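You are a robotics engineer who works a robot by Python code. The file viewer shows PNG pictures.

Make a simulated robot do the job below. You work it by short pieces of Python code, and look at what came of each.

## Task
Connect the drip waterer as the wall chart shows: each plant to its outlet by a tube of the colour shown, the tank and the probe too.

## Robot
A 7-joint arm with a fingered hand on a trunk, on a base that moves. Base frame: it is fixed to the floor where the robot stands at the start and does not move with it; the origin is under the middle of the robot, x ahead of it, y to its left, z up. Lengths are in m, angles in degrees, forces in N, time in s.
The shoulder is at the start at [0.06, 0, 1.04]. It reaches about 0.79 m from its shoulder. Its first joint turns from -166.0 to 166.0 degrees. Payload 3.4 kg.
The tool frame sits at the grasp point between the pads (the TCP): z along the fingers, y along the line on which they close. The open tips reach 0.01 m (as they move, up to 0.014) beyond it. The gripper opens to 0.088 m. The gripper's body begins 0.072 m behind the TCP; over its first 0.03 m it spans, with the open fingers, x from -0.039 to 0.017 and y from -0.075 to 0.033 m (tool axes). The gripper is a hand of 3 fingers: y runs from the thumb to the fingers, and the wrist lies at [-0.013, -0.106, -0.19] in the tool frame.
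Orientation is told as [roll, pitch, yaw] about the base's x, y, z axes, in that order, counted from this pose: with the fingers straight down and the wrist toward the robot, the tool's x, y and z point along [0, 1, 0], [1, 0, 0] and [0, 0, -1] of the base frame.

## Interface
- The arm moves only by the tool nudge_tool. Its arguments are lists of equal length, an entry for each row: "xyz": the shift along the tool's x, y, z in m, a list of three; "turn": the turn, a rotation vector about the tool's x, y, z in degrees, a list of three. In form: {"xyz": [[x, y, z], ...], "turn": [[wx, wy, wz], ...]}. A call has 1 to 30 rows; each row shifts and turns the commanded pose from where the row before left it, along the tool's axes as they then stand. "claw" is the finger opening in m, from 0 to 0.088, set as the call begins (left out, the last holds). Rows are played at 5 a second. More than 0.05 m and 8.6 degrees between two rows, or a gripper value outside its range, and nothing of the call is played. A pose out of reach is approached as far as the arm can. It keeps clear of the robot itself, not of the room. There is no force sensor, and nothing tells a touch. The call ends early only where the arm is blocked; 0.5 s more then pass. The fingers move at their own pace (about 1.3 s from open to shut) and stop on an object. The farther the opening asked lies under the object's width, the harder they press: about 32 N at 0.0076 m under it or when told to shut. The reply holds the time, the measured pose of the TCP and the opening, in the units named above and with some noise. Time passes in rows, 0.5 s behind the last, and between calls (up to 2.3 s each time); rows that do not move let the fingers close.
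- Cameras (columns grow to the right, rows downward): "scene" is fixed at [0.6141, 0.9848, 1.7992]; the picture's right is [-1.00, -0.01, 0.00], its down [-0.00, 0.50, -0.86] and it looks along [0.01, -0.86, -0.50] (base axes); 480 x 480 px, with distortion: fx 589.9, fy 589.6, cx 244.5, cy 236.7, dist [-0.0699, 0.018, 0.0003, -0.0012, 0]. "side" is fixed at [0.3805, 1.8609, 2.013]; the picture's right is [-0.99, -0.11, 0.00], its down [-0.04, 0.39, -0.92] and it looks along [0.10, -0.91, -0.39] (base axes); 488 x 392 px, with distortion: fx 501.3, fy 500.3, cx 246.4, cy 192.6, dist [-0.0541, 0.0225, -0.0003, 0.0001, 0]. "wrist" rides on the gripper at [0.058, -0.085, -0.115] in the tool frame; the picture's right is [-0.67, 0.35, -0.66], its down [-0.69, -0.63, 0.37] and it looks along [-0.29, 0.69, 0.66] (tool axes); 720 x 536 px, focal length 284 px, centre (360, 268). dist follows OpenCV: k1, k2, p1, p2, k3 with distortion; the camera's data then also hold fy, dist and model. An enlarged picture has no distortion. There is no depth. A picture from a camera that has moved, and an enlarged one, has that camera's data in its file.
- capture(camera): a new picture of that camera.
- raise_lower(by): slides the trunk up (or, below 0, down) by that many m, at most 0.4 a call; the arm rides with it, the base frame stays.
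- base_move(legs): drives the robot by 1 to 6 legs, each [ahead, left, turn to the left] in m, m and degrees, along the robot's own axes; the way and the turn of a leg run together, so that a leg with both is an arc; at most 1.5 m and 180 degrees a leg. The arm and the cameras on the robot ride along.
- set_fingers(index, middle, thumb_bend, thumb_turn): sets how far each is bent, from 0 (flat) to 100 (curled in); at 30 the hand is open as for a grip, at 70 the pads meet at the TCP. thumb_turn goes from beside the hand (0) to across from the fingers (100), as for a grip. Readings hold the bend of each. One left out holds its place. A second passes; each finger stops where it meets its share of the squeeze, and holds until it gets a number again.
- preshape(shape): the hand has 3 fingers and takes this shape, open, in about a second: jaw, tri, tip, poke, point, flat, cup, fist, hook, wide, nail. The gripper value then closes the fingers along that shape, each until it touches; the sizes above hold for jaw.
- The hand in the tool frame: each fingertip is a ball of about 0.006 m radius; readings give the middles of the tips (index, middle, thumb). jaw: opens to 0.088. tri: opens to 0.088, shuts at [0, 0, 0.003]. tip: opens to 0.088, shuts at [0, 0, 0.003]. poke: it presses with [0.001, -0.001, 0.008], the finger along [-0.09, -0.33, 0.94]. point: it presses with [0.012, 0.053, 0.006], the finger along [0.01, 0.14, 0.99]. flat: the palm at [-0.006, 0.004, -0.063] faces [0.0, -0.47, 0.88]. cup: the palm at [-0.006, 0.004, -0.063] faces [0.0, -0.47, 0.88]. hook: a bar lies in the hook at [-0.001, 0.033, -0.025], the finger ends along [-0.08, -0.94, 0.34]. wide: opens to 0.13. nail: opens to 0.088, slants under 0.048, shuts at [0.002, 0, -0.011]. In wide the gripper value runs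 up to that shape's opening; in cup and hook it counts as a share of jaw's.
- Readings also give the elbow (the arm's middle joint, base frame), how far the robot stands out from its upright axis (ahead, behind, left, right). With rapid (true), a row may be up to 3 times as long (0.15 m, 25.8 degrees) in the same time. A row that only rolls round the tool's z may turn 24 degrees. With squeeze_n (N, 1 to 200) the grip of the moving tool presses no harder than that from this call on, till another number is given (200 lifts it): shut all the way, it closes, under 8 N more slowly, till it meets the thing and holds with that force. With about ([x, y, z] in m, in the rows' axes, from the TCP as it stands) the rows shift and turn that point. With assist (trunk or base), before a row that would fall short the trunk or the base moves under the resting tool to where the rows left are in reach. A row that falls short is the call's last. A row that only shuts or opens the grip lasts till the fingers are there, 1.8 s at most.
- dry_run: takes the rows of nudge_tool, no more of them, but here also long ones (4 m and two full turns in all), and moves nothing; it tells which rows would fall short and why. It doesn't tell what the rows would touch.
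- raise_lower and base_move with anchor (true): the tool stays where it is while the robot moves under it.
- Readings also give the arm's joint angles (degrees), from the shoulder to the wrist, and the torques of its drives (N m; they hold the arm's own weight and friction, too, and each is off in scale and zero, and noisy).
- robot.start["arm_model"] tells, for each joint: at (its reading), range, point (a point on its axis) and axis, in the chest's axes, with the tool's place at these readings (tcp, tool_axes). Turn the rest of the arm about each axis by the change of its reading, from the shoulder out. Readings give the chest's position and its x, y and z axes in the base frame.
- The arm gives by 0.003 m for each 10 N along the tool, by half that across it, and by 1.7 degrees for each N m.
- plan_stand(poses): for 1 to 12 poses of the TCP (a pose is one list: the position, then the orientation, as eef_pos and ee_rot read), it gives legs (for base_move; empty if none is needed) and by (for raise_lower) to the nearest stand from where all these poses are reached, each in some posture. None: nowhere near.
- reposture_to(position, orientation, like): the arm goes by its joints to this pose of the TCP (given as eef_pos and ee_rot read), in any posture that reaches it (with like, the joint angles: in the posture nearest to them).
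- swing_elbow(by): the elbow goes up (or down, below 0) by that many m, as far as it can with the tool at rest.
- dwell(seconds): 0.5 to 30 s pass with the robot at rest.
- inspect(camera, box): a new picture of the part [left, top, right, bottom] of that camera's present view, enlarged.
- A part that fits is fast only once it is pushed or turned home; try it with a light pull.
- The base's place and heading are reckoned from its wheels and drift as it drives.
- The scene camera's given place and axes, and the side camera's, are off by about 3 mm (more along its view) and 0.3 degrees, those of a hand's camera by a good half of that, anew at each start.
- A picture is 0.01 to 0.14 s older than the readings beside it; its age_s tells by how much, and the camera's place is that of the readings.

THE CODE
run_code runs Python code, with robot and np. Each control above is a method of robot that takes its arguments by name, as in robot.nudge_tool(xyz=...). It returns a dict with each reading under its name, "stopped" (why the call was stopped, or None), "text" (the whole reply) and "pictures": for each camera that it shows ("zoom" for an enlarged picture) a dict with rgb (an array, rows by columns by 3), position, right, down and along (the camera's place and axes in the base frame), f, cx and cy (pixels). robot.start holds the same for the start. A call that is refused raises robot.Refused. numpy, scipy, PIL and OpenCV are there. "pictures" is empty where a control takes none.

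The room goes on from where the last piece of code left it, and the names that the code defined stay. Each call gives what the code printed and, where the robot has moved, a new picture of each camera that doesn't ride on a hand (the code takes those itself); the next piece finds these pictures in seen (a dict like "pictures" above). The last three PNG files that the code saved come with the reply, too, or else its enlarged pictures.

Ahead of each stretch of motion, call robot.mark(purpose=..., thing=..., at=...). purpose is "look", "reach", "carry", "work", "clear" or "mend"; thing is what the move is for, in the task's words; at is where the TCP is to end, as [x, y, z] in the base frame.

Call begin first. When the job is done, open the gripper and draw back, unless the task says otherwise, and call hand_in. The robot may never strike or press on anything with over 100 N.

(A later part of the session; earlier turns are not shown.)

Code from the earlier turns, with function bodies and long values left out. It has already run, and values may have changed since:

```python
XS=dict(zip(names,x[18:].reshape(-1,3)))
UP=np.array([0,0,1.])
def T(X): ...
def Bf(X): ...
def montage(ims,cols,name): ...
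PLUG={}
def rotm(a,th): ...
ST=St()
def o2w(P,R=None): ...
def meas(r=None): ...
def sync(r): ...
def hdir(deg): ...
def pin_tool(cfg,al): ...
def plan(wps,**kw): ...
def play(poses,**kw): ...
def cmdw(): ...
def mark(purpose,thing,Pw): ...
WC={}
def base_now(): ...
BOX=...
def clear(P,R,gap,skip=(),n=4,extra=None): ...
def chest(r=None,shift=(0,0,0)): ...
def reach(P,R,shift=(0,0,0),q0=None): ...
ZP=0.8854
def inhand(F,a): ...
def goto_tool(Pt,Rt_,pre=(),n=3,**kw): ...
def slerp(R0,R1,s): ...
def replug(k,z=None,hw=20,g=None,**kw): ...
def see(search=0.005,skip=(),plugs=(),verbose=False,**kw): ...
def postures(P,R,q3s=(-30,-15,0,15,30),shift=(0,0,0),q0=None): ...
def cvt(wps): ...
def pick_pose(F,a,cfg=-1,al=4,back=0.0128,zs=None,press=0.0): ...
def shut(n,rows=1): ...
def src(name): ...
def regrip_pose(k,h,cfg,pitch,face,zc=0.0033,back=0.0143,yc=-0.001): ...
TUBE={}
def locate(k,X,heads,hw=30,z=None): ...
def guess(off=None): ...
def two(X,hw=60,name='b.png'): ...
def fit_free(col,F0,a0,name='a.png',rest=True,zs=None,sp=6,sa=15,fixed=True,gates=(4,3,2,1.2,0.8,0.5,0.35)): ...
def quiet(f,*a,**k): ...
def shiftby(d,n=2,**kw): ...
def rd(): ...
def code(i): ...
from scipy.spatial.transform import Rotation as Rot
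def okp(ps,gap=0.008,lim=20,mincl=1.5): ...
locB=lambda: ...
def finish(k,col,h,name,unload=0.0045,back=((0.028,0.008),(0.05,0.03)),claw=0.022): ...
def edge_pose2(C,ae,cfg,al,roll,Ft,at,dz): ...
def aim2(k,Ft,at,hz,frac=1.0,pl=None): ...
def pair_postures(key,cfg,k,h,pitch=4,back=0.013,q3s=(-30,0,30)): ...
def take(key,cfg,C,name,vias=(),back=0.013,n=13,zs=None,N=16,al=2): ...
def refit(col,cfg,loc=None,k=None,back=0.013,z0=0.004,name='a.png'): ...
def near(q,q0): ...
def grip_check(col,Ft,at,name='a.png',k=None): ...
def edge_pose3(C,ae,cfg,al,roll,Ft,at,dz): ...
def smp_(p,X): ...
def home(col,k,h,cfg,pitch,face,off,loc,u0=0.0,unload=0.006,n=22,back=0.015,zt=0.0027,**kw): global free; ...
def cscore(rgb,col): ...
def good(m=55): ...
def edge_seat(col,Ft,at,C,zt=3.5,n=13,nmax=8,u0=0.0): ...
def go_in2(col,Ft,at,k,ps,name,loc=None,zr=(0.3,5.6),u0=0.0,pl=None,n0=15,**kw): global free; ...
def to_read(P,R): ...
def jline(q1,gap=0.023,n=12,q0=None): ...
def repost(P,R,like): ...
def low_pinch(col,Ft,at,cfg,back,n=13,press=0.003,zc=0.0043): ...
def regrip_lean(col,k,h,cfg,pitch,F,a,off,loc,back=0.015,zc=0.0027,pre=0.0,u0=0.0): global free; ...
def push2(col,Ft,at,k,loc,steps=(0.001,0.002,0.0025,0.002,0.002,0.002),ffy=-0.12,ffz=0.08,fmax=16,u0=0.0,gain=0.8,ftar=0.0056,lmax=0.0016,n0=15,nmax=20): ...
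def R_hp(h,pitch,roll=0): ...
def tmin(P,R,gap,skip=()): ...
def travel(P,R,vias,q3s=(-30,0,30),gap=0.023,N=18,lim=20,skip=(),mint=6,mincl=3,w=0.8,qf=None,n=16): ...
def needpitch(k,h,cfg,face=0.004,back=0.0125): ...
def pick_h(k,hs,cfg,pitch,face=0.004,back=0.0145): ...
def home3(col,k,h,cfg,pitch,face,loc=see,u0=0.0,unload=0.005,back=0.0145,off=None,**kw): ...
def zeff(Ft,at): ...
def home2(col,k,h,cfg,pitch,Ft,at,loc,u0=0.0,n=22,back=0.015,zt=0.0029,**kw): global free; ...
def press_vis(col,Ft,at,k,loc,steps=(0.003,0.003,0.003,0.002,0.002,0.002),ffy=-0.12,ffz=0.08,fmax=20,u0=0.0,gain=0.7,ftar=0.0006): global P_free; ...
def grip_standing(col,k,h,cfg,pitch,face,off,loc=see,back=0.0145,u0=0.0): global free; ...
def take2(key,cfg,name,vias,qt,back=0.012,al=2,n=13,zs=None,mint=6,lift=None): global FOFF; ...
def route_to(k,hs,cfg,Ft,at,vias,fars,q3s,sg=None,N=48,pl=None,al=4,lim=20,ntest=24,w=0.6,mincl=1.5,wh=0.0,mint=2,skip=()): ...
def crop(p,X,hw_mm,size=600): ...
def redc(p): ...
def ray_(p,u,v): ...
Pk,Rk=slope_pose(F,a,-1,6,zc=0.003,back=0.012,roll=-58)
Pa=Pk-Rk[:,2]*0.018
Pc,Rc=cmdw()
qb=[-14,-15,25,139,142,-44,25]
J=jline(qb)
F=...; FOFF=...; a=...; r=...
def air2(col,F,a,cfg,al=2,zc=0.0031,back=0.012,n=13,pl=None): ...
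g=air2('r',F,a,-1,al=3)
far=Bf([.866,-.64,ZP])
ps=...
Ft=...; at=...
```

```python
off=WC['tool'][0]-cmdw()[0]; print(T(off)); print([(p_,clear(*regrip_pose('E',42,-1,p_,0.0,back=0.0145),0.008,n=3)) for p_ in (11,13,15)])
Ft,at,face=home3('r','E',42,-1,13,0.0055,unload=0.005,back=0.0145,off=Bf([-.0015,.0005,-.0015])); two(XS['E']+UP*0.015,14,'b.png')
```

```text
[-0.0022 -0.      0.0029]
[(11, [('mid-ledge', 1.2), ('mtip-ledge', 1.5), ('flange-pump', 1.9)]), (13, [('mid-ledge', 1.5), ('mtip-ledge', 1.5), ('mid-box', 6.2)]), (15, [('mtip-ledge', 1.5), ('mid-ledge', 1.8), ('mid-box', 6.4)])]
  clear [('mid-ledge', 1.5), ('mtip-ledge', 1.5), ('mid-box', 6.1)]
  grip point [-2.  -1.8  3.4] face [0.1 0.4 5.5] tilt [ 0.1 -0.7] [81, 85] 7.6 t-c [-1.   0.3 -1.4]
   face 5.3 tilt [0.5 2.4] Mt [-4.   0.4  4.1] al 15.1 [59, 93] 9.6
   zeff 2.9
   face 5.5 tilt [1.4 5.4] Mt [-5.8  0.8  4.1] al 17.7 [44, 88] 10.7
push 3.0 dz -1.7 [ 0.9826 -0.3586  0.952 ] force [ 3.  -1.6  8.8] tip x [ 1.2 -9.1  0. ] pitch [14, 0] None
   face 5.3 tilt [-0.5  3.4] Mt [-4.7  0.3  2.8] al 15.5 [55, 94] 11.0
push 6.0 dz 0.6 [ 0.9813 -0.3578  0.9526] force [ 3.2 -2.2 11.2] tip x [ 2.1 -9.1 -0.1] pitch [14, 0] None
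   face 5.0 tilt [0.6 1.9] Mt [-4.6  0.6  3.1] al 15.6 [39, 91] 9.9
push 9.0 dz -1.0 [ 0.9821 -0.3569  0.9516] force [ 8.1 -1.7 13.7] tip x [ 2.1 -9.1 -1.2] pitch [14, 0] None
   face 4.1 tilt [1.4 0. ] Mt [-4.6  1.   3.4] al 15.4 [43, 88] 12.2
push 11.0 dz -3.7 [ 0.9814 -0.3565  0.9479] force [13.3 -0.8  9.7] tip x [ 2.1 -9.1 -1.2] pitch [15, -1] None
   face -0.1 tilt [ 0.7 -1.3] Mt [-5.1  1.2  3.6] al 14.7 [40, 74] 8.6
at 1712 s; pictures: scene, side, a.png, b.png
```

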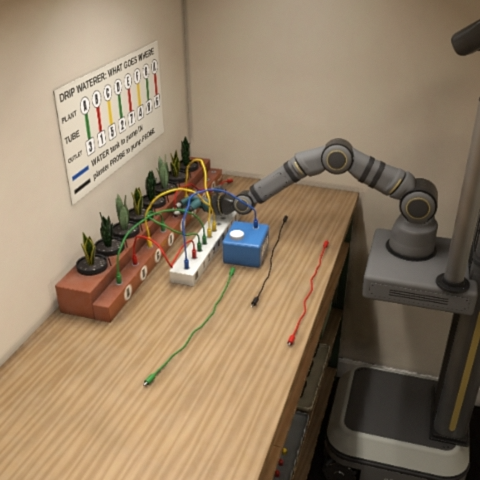

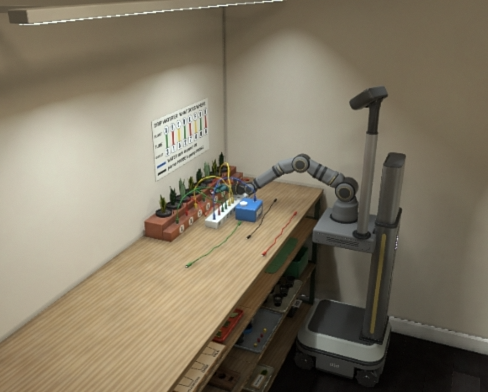

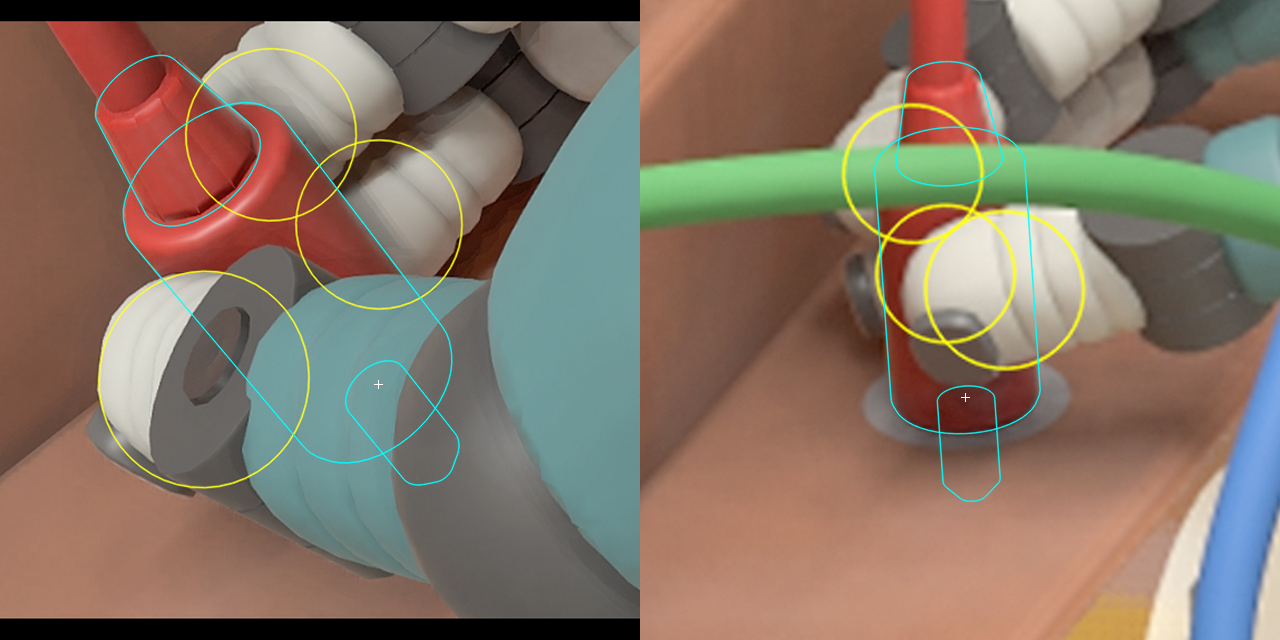

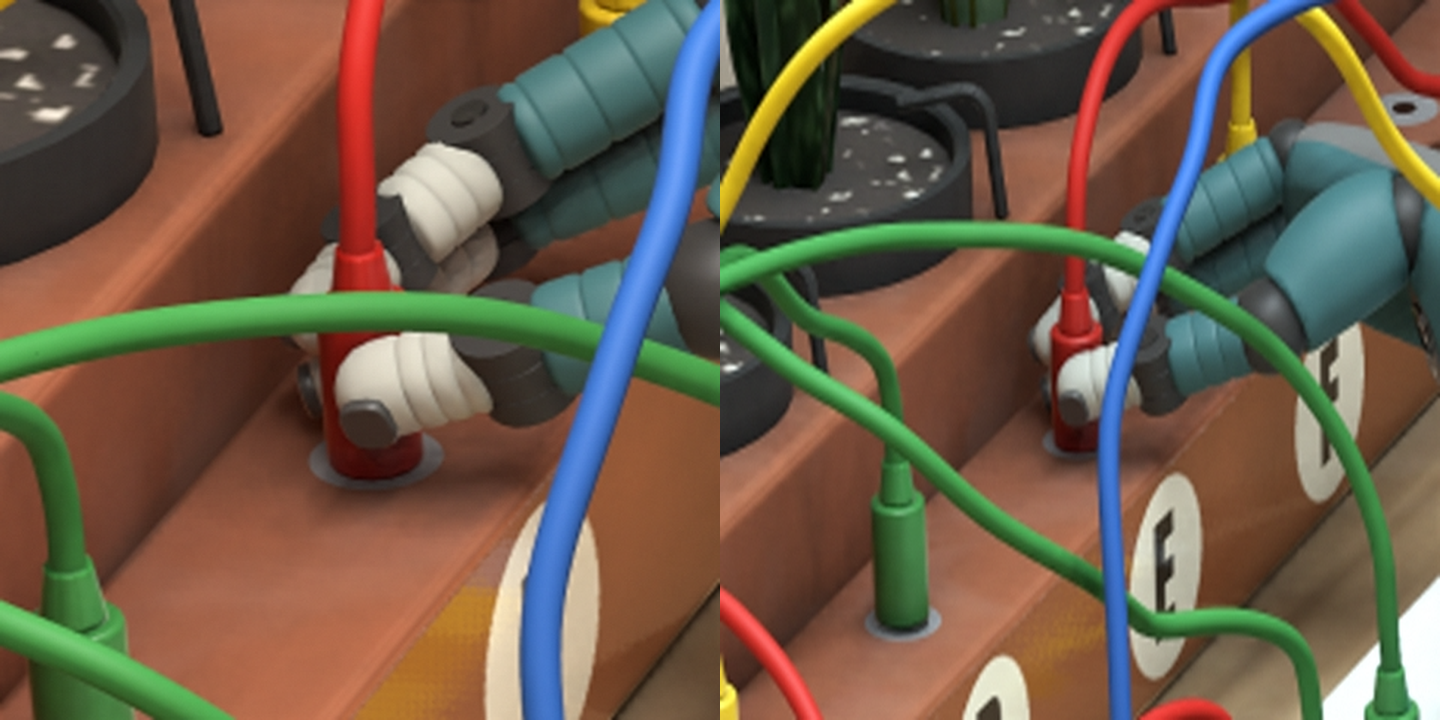

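```python
im=finish('E','r',42,'red plug in plant E',unload=0.008,back=((0.028,0.01),(0.07,0.03)))
quiet(see); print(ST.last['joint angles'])
i2=replug('r3b',hw=16); i3=replug('r3a',hw=16); i4=locate('r2b',Bf([.875,-.735,ZP]),(-150,-130,-110),hw=45); montage([im,i2,i3,i4],4,'a.png'); two(Bf([.90,-.60,.92]),70,'b.png')
print(src('pair_postures')); C=pair_postures('r3b',-1,'6',48,pitch=8)
for h in (40,45,50,55): print(h,[(p_,[x for x in clear(*regrip_pose('6',h,-1,p_,0.002,back=0.014),0.019,n=8) if x[0] not in('mid-pump','mtip-pump')][:3]) for p_ in (6,12)])
```

```text
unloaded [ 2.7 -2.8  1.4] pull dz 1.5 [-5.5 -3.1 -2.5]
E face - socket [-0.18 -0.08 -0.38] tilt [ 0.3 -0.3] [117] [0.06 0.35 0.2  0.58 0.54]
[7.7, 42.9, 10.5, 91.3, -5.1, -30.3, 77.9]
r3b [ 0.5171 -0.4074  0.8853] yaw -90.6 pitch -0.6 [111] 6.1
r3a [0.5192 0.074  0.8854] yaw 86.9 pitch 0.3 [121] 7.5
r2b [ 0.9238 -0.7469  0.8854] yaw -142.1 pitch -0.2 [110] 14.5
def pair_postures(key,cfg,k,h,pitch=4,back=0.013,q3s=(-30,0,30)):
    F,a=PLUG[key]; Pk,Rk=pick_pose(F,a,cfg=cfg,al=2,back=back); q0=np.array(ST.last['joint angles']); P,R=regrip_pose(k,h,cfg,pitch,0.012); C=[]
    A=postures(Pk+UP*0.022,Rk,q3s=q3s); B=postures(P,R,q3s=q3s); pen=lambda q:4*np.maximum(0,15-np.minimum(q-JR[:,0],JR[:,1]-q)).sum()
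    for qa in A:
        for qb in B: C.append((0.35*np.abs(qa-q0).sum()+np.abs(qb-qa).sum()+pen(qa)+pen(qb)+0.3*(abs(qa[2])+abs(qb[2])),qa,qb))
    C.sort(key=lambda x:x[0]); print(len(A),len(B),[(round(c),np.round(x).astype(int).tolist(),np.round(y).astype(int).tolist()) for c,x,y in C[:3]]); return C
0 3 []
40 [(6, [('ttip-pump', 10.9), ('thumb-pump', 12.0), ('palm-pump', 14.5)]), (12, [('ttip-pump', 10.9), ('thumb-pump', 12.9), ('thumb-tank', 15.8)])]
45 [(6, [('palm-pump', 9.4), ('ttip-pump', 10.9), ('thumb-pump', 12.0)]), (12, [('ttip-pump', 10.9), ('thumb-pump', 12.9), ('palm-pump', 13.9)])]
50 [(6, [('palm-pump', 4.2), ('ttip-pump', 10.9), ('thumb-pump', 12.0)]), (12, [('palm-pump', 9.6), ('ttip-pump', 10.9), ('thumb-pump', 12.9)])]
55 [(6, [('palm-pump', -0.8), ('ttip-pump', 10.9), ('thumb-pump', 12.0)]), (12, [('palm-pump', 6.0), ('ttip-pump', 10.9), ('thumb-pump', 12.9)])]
at 1718 s; pictures: scene, side, a.png, b.png
```

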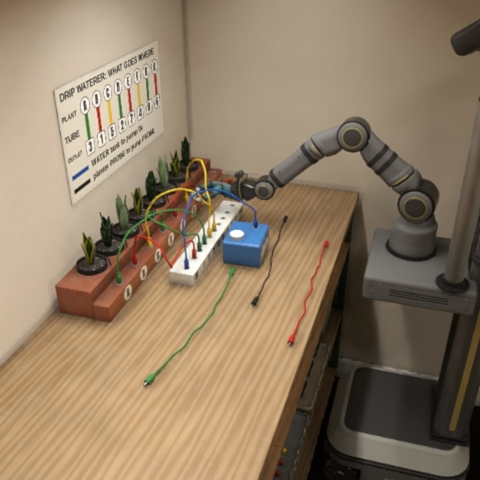

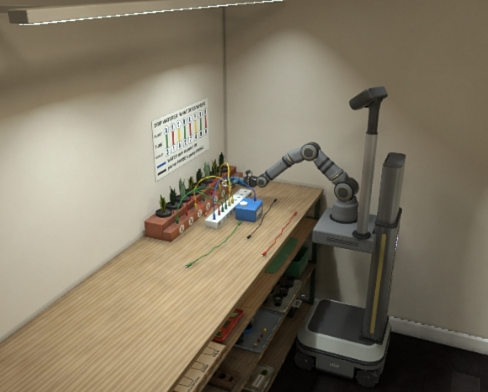

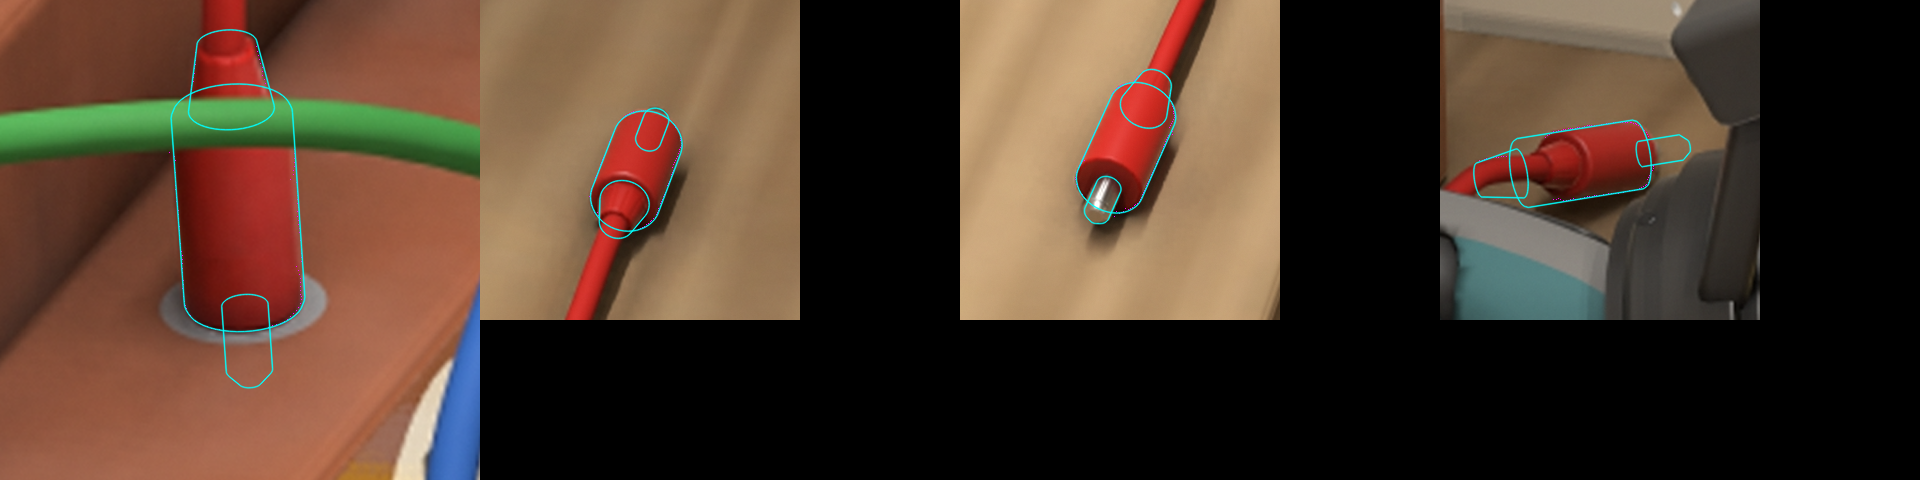

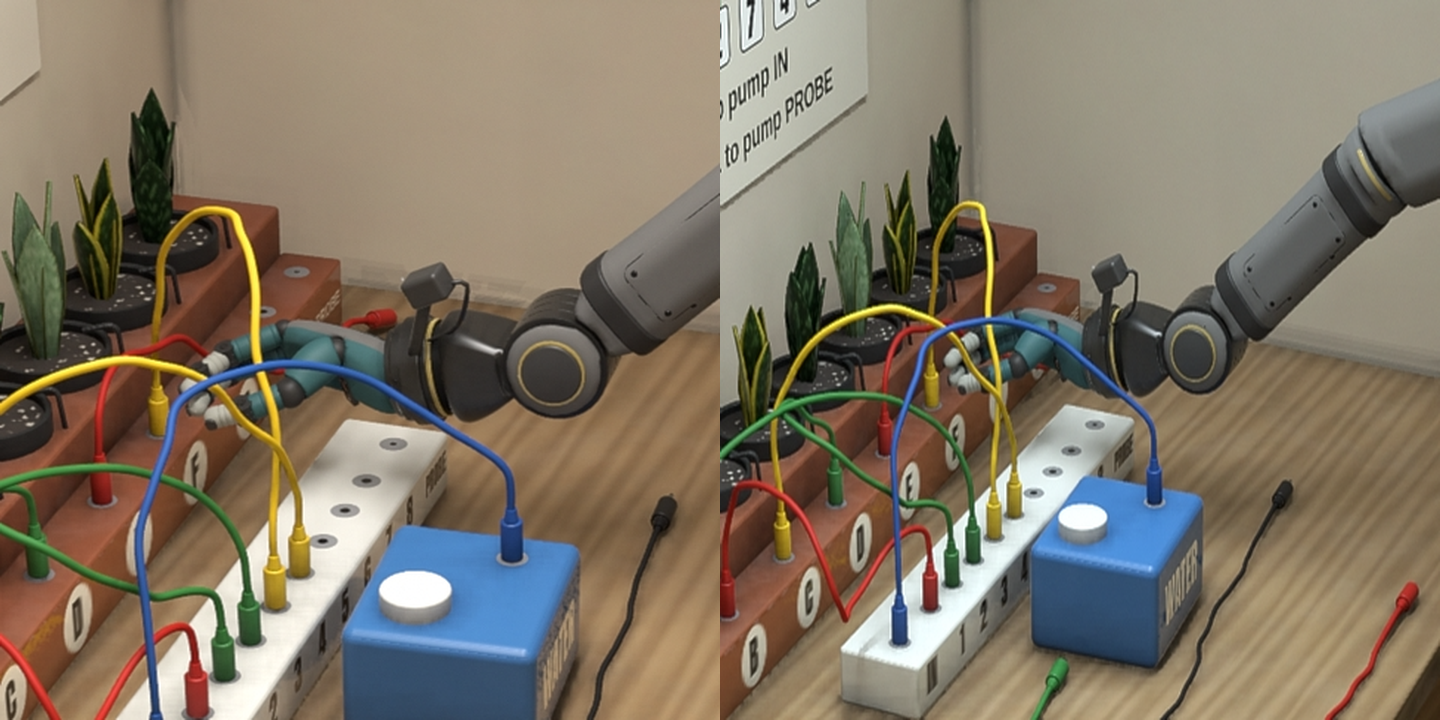

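```python
F,a=PLUG['r3b']; Pk,Rk=pick_pose(F,a,cfg=-1,al=2,back=0.012); print(T(chest()[0]))
Ftn,atn=np.array([-0.014,-0.0007,0.005]),pin_tool(-1,2)
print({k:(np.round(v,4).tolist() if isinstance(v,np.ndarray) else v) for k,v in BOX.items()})
CeP=Bf([.8195+.0048,-.485,.920+.0065]); Pe,Re=edge_pose3(CeP,hdir(-90),-1,8,13,Ftn,atn,0.0); print(clear(Pe,Re,0.009,n=4),tmin(Pe,Re,0.009))
P6,R6=regrip_pose('6',46,-1,8,0.005,back=0.012)
for dz in (-0.14,-0.10,-0.07,0.0,0.12,0.17,0.22):
    print(dz,[[np.round(q).astype(int).tolist() for q in postures(P-UP*dz,R,q3s=(0,))] for P,R in ((Pk,Rk),(Pe,Re),(P6,R6))])
for db in (0.05,0.08):
    print('back',db,[[np.round(q).astype(int).tolist() for q in postures(P+Bf([db,0,0]),R,q3s=(0,))] for P,R in ((Pk,Rk),(Pe,Re),(P6,R6))])
print(robot.plan_stand(poses=[list(to_read(P,R)[0])+list(to_read(P,R)[1]) for P,R in ((Pk,Rk),(Pe,Re),(P6,R6))])['text'][:400])
print(src('guess')); print(src('o2w')); print(src('sync'))
```

```text
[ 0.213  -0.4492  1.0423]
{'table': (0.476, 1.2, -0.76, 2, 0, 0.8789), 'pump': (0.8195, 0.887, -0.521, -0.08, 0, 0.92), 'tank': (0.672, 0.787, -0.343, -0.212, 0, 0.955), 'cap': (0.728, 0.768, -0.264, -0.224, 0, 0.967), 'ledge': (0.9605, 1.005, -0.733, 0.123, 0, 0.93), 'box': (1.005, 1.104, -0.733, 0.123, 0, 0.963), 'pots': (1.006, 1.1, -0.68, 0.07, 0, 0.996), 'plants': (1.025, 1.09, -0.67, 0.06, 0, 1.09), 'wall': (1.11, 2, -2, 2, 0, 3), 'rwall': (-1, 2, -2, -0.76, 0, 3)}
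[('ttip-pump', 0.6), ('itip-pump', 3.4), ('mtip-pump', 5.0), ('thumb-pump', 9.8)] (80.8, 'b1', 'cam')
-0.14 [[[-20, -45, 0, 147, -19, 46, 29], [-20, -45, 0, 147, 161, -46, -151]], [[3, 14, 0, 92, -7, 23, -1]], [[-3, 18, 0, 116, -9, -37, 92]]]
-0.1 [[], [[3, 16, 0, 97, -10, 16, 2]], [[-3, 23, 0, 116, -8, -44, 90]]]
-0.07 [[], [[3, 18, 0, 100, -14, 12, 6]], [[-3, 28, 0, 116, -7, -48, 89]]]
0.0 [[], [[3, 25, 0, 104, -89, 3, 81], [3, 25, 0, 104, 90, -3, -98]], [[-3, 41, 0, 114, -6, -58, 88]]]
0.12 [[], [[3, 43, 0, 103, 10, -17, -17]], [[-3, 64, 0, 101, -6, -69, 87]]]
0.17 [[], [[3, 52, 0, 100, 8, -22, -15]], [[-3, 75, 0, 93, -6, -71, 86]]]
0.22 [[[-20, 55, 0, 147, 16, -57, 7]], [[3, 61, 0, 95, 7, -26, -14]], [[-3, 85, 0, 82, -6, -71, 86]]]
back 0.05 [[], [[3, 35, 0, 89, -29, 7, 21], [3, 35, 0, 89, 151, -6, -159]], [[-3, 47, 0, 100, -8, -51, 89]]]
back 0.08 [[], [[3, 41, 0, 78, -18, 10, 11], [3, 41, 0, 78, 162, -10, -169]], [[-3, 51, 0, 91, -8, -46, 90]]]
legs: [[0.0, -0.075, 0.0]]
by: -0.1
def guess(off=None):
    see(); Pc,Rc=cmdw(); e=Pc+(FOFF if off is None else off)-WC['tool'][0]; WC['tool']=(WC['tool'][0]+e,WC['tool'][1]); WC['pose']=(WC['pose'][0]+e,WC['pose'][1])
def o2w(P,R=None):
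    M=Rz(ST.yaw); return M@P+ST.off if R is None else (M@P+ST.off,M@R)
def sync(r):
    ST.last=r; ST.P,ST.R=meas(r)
at 1718 s; pictures: scene, side
```

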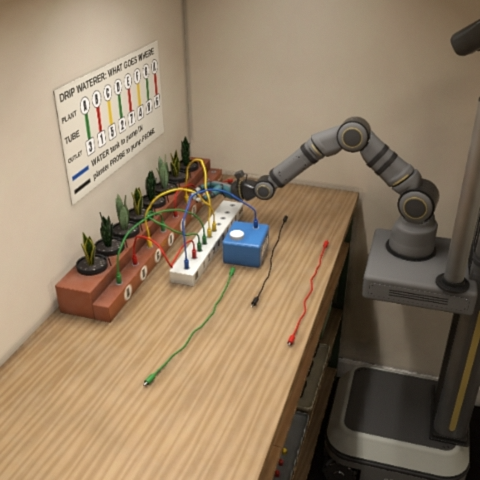

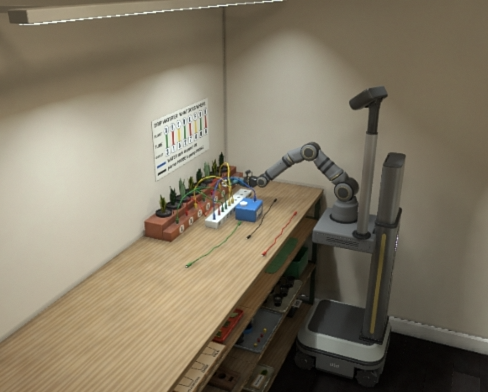

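```python
Pc,Rc=cmdw(); Pw,Rw=WC['tool']; mark('reach','red plug for outlet 6',Pk)
ps=plan(cvt([(Bf([.86,-.44,.99]),Rw,2),(Bf([.76,-.47,1.0]),slerp(Rw,Rk,0.12),3)]))
if okp(ps,0.022):
    r=quiet(play,ps); r=robot.raise_lower(by=0.24); sync(r); print(r['stopped'],T(chest()[0]),r['joint angles'],rd()); quiet(see); print(T(WC['tool'][0]-cmdw()[0]))
    print([np.round(q).astype(int).tolist() for q in postures(Pk+UP*0.022,Rk,q3s=(-20,0,20))],[np.round(q).astype(int).tolist() for q in postures(Pk,Rk,q3s=(-20,0,20))])
```

```text
qcost (np.float64(8.582329277570437), np.float64(142.84029653990063), np.float64(30.3), 2.4197730045001874e-05, [25, 11, 11, 132, -33, -38, 91])
sim (7, [('mid-plugF', 41.6), ('mid-tubeF', 42.1), ('index-tubeF', 45.1), ('mid-ledge', 47.6), ('mtip-pump', 53.8)], [25, 11, 11, 132, -33, -38, 91], 0.0)
tubes {'g3': ('thumb', 144.4), 'y1': ('thumb', 77.0), 'g1': ('ttip', 143.3), 'b1': ('wrist', 94.8), 'y2': ('index', 37.1)}
None [ 0.2112 -0.4492  1.1166] [25.8, 11.8, 11.5, 132.1, -32.6, -38.6, 90.4] [ 0.7611 -0.4714  1.0731]
[-0.0016  0.     -0.0007]
[] []
at 1721 s; pictures: scene, side, 7946_zoom.png, 7947_zoom.png, 7948_zoom.png
```

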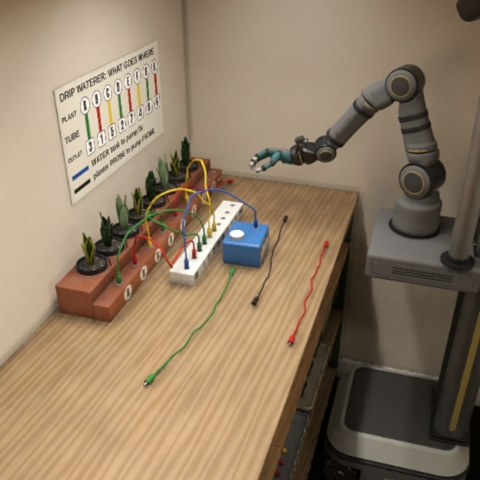

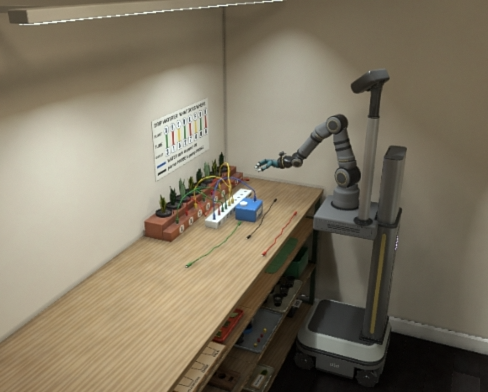

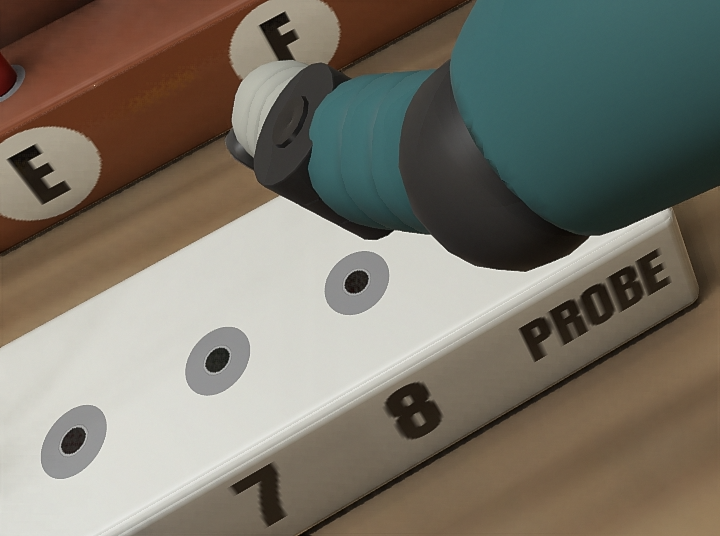

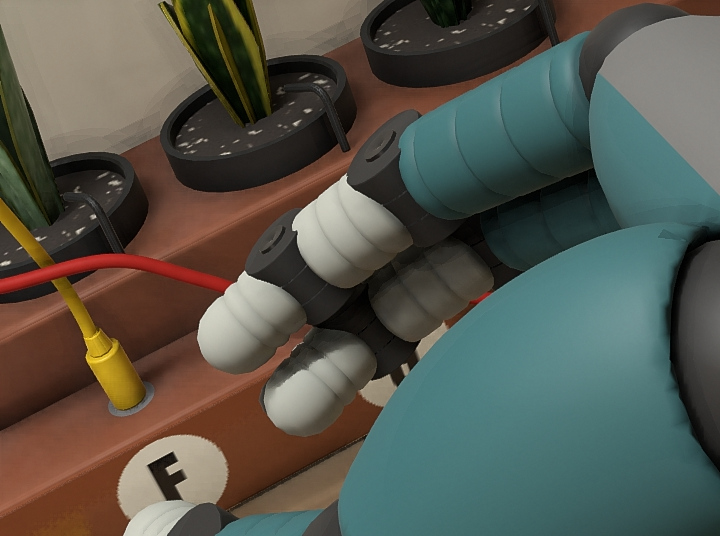

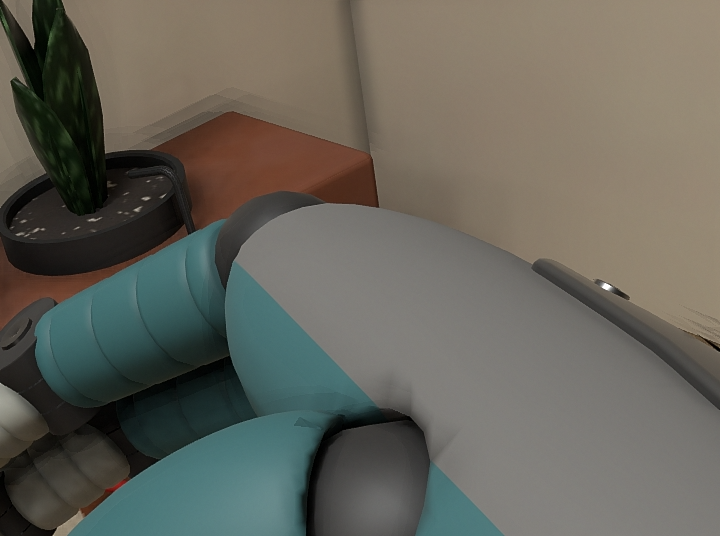

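```python
def pr(P,R): p_,o_=to_read(P,R); return list(p_)+list(o_)
print(robot.plan_stand(poses=[pr(Pk,Rk),pr(Pk+UP*0.03,Rk)])['text'][:300])
print(src('reach')); print(reach(Pk,Rk))
P1,R1=pick_pose(F,a,cfg=1,al=2,back=0.012); print(reach(P1,R1)); C=pair_postures('r3b',1,'6',27,pitch=10); C=pair_postures('r3b',1,'H',-30,pitch=6)
for dz in (-0.24,-0.27,-0.30): print(dz,[np.round(q).astype(int).tolist() for q in postures(Pk-UP*dz,Rk,q3s=(-40,0,40))])
for dl in (0.12,0.16,0.2): print('left',dl,[[np.round(q).astype(int).tolist() for q in postures(P-Bf([0,dl,0]),R,q3s=(0,))] for P,R in ((Pk,Rk),(Pe,Re),(P6,R6))])
for db in (0.09,0.11): print('back',db,[[np.round(q).astype(int).tolist() for q in postures(P+Bf([db,0,0]),R,q3s=(0,))] for P,R in ((Pk,Rk),(Pe,Re),(P6,R6))])
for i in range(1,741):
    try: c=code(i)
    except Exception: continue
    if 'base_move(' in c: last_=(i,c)
print(last_[0],last_[1][:2500])
```

```text
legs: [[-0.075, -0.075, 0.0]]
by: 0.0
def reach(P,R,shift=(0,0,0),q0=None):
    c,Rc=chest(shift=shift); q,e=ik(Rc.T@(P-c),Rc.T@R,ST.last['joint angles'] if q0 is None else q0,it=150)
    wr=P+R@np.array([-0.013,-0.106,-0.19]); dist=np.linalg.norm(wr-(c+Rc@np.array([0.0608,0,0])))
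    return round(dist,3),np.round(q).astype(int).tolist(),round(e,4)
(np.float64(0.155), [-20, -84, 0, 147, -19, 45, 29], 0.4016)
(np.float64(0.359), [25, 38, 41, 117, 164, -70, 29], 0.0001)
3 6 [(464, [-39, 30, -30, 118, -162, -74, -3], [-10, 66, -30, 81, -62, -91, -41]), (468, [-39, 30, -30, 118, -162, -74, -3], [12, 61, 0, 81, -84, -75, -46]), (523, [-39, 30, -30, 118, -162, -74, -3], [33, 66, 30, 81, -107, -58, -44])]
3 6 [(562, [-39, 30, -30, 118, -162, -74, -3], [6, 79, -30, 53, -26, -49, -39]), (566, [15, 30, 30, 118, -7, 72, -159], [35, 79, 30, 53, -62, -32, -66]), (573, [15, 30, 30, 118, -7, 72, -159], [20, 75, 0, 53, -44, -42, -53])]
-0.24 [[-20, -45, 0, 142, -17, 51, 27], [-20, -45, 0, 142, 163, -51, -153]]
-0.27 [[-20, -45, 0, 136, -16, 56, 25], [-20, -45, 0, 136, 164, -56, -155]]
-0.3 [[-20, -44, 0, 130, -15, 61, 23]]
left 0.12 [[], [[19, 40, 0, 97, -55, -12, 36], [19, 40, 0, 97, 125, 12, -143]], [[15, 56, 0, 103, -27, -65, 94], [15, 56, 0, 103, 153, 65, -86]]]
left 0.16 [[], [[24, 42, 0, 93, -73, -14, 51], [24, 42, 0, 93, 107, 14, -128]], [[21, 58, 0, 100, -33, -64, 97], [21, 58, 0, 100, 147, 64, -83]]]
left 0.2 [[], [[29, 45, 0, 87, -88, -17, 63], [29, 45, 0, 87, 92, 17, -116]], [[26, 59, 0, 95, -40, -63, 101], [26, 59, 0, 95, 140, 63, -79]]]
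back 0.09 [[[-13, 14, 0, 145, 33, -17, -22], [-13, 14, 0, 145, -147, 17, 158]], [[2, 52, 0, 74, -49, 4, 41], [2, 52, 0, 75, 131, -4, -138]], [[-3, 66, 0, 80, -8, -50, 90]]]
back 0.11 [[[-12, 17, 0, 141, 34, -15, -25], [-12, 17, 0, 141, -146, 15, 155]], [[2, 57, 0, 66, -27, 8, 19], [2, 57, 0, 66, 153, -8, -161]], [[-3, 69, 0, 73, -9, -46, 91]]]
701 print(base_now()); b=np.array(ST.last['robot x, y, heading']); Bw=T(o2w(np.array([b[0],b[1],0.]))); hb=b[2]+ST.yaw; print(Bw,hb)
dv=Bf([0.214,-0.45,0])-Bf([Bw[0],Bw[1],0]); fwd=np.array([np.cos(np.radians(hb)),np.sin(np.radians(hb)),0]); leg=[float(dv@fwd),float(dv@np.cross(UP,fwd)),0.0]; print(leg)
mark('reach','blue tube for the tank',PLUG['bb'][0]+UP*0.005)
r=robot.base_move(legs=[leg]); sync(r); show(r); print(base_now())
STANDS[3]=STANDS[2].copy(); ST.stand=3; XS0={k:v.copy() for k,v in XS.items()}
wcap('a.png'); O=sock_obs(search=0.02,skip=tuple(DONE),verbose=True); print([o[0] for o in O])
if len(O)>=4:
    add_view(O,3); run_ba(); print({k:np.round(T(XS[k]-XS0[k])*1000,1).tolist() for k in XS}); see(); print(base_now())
at 1721 s; pictures: scene, side
```

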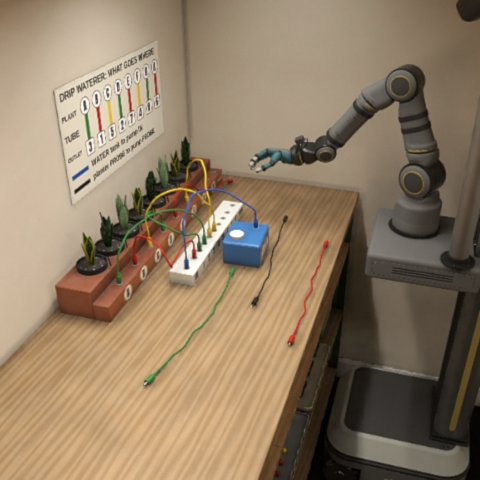

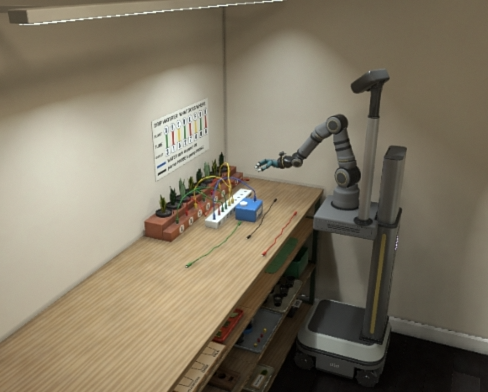

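```python
print(src('play')); print(src('chk'))
Pc,Rc=cmdw(); dP=Rc.T@(Pk-Pc); dR=np.degrees(Rot.from_matrix(Rc.T@Rk).as_rotvec())
print(robot.dry_run(xyz=[dP.tolist()],turn=[dR.tolist()])['text'][:1200]); print(src('localize'))
```

```text
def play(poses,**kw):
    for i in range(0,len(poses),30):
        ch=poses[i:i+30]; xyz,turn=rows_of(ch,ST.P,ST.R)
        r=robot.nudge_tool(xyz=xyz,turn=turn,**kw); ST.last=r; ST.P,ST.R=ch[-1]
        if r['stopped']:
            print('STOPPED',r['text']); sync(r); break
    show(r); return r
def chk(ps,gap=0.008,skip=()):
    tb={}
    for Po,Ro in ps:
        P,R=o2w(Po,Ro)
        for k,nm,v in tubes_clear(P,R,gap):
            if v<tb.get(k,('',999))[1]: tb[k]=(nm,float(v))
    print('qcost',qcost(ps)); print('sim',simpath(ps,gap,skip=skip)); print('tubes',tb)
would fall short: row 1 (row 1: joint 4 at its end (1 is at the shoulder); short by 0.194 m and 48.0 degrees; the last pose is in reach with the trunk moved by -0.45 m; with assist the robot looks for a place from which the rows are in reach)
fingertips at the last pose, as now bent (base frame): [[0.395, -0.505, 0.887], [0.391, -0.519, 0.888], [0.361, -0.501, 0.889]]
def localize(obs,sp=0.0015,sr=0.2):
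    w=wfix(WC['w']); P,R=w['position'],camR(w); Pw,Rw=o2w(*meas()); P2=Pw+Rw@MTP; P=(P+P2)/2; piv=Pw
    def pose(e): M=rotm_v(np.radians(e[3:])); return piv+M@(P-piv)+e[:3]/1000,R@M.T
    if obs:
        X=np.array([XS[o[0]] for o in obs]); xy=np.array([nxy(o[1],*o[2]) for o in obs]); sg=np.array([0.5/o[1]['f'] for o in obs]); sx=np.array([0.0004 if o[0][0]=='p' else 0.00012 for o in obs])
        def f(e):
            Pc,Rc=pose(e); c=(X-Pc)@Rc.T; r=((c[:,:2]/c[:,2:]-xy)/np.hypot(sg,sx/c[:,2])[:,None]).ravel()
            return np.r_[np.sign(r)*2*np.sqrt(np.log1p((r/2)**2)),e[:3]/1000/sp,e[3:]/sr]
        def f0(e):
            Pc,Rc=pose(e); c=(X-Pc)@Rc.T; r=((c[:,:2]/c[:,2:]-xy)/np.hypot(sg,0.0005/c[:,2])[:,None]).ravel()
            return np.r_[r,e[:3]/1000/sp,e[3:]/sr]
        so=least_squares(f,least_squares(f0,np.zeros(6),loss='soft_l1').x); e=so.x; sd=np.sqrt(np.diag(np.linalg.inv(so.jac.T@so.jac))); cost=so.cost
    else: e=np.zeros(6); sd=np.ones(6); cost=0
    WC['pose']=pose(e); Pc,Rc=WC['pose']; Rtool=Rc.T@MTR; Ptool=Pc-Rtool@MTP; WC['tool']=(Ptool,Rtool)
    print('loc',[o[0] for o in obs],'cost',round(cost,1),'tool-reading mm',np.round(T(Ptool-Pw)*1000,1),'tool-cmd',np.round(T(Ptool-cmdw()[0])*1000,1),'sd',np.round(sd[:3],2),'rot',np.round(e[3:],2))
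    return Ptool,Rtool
at 1721 s; pictures: scene, side
```

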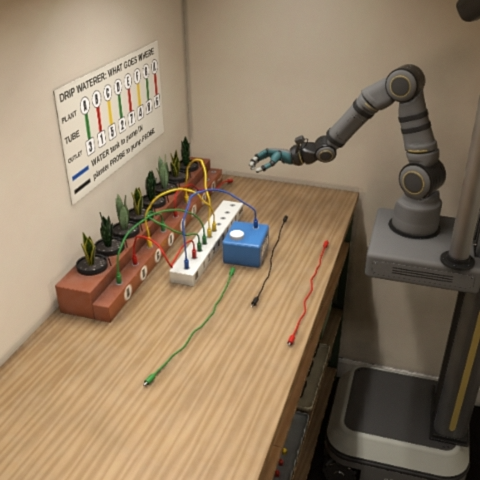

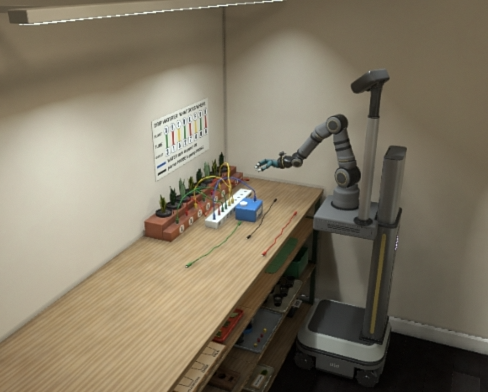

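```python
def drive(leg):
    global FOFF
    def dl():
        quiet(see,search=0.008,sp=0.005,sr=0.5); Pw,Rw=WC['tool']; Pm,Rm=o2w(*meas()); return Pw,Pw-Pm,np.degrees(Rot.from_matrix(Rw@Rm.T).as_rotvec()[2]),[o[0] for o in WC['obs']]
    _,d0,y0,o0=dl(); Pc,Rc=ST.P.copy(),ST.R.copy(); Pm0,Rm0=meas(); r=robot.base_move(legs=[leg]); sync(r); print(r['stopped'],r['robot x, y, heading']); Pw,d1,y1,o1=dl(); print(o0,np.round(T(d0)*1000,1),round(y0,2),o1,np.round(T(d1)*1000,1),round(y1,2))
    if len(o0)>=3 and len(o1)>=3: ST.off=ST.off+(d1-d0)*[1,1,0]
    quiet(see); print('t-c',np.round(T(WC['tool'][0]-cmdw()[0])*1000,1),base_now())
mark('reach','red plug for outlet 6',Pk); drive([-0.115,0.0,0.0]); FOFF=WC['tool'][0]-cmdw()[0]
print([np.round(q).astype(int).tolist() for q in postures(Pk+UP*0.022,Rk,q3s=(-20,0,20))],[np.round(q).astype(int).tolist() for q in postures(Pk,Rk,q3s=(-20,0,20))])
g=take2('r3b',-1,'red plug for outlet 6',[(0.45,Bf([.565,-.43,1.0]))],[-12,12,0,142,25,-15,-10])
```

```text
None [-0.0356, -0.4381, -17.1]
['8', '7', '6'] [-1.7 -0.1 -0.5] -0.08 ['8', '7', '6', 'G', 'H', 'PP'] [-3.2 -1.  -0.2] -0.04
t-c [-1.3 -0.4 -1.2] (array([ 0.1002, -0.4494]), np.float64(-0.09), np.float64(1.1165))
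[[8, 13, 20, 141, -125, 15, 131], [-11, 12, 0, 141, -132, 12, 142], [-31, 13, -20, 141, 35, -9, -23], [-11, 12, 0, 141, 47, -12, -38], [-31, 13, -20, 141, -146, 9, 157], [8, 13, 20, 141, 55, -15, -48]] [[8, 18, 20, 140, -135, 19, 141], [-31, 18, -20, 140, 19, -13, -6], [-11, 17, 0, 140, 35, -15, -25], [-11, 17, 0, 140, -145, 15, 155], [8, 18, 20, 140, 45, -19, -39]]
[[8, 13, 20, 141, 55, -15, -48], [-11, 12, 0, 141, 47, -12, -38], [-31, 13, -20, 141, 35, -9, -23]]
qcost (np.float64(11.6636026642101), np.float64(326.1555498739882), np.float64(12.77385870920561), 8.998753296986294e-05, [5, 12, 17, 141, 55, -14, -48])
sim (22, [('mtip-table', 24.8), ('mid-table', 30.2), ('palm-table', 93.9), ('mid-tank', 121.2), ('index-tank', 122.0)], [5, 12, 17, 141, 55, -14, -48], 0.0001)
tubes {'g3': ('itip', 302.2), 'y1': ('itip', 249.5), 'g1': ('index', 335.4), 'b1': ('index', 160.9), 'y2': ('itip', 245.5)}
None [4.2, 12.3, 16.1, 140.6, 55.6, -14.1, -48.1]
[ 0.5171 -0.4066  0.8854] head -89.3 slope 5.3 [108, 101] 14.4 [0.06 0.14 0.15 0.57 0.55]
[-12.5   0.9  28.2] [-0.991  0.029  0.127] [-1.8 -0.1  0. ]
down [ 0.5196 -0.3923  0.8897] [-0.1  0.1  1.8] None
  t 1733.5 z 5.22 al 1.5 ay -0.0 face x -16.3 out [2.5 3.1 3.3] n [40, 30] gap 0.0093
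at 1734 s; pictures: scene, side, c.png, a.png
```

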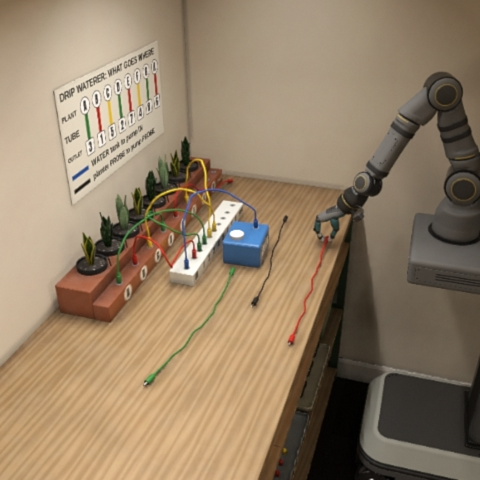

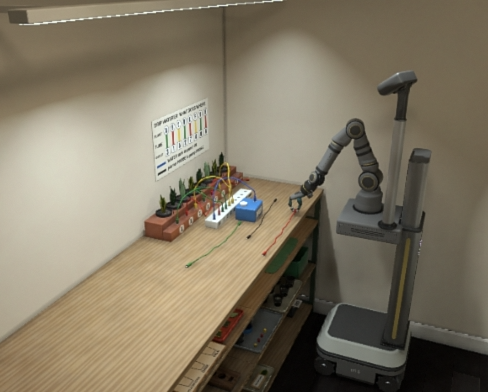

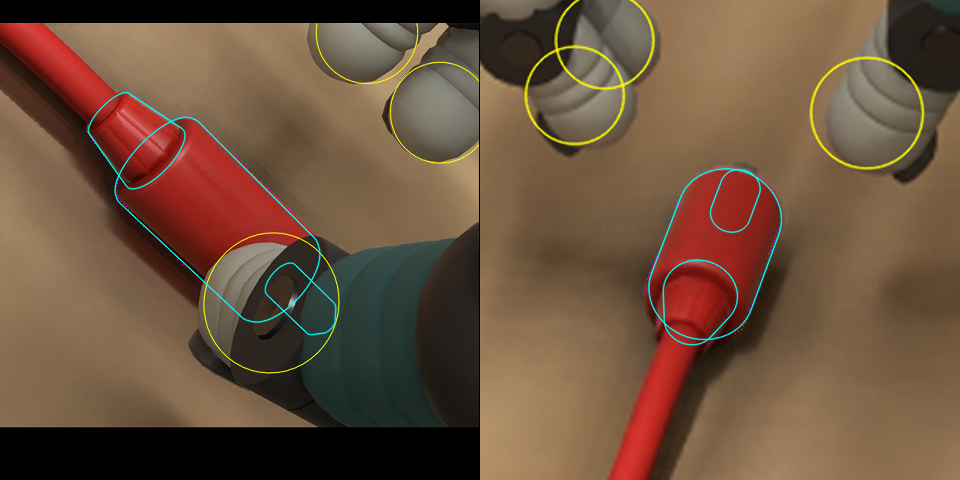

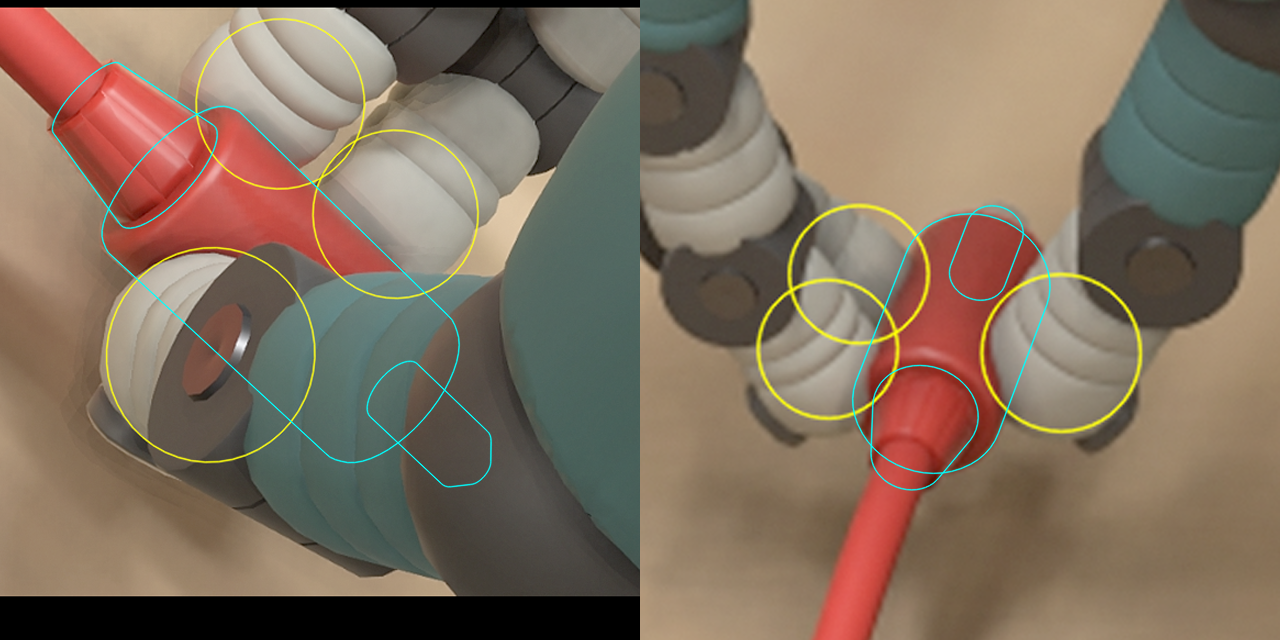

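```python
Ft,at,z=g; quiet(guess); Pw,Rw=WC['tool']
CeP=Bf([.8195+.0048,-.480,.920+.0065]); Pe,Re=edge_pose3(CeP,hdir(-90),-1,7,13,Ft,at,0.006); Rz_=lambda d:rotm(UP,np.radians(d))
ps=plan(cvt([(Pw+Bf([.005,-.02,.03]),slerp(Rw,Re,0.1),3),(Bf([.62,-.50,.99]),Rz_(12)@slerp(Rw,Re,0.4),3),(Bf([.73,-.575,.99]),Rz_(16)@slerp(Rw,Re,0.7),3),(Bf([.80,-.565,.97]),Rz_(10)@Re,3),(Pe+Bf([0,-.012,.01]),Re,3),(Pe,Re,1.5)]))
if okp(ps):
    mark('carry','red plug for outlet 6',Pe); r=quiet(play,ps); quiet(see); FOFF=WC['tool'][0]-cmdw()[0]; print([o[0] for o in WC['obs']],T(FOFF),r['joint angles']); Ft,at,z=edge_seat('r',Ft,at,CeP,zt=3.2); print(ST.last['joint angles'])
```

```text
qcost (np.float64(15.01671616814108), np.float64(440.3822740873822), np.float64(2.0235329221987164), 9.621448323620135e-05, [-5, 57, -12, 65, 23, 9, -21])
sim (19, [('ttip-pump', 5.2), ('itip-pump', 9.8), ('mtip-pump', 11.1), ('thumb-pump', 13.6), ('mtip-table', 22.3)], [-5, 57, -12, 65, 23, 9, -21], 0.0001)
tubes {'g3': ('cam', 197.4), 'y1': ('index', 125.9), 'g1': ('index', 232.7), 'b1': ('cam', 78.7), 'y2': ('mid', 118.2)}
['7', '8', '6', 'PP'] [-0.001  -0.0009 -0.0011] [-5.7, 57.8, -13.3, 64.2, 25.8, 9.1, -23.2]
  t 1737.8 z 5.13 al 2.7 ay 0.02 face x -16.9 out [2.3 2.1 2.8] n [42, 35] gap 0.0093
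  to edge [-0.4 -0.4 -4.5] [42, 35]
  t 1740.4 z 5.45 al 8.3 ay 0.07 face x -16.1 out [1.8 3.3 3.2] n [48, 31] gap 0.0096
  t 1741.3 z 4.89 al 8.5 ay 0.05 face x -15.8 out [1.2 2.7 2. ] n [58, 36] gap 0.0084
  t 1742.0 z 4.89 al 8.6 ay 0.05 face x -15.7 out [1.2 2.8 2. ] n [62, 34] gap 0.0085
  t 1742.9 z 4.85 al 8.9 ay 0.05 face x -15.9 out [1.1 2.8 2. ] n [60, 36] gap 0.0086
  t 1743.5 z 4.41 al 7.2 ay 0.03 face x -16.3 out [0.9 2.1 2.9] n [61, 37] gap 0.0087
  t 1744.2 z 4.32 al 7.9 ay 0.04 face x -16.1 out [0.7 2.1 1.6] n [62, 35] gap 0.0087
  t 1744.9 z 4.18 al 4.9 ay -0.0 face x -16.3 out [-0.7  1.5  1.7] n [64, 32] gap 0.0087
  t 1745.6 z 3.97 al 4.0 ay -0.01 face x -16.4 out [-0.8  1.2  1.5] n [56, 31] gap 0.0086
  pressed 0.008 [ 0.8257 -0.476   0.9306]
  t 1748.2 z 5.01 al 9.4 ay -0.0 face x -15.7 out [0.8 3.4 2.8] n [44, 27] gap 0.0088
  mean out 2.46
[-5.9, 57.2, -13.7, 64.2, 25.4, 9.8, -22.8]
at 1748 s; pictures: scene, side, c.png, b.png, a.png
```

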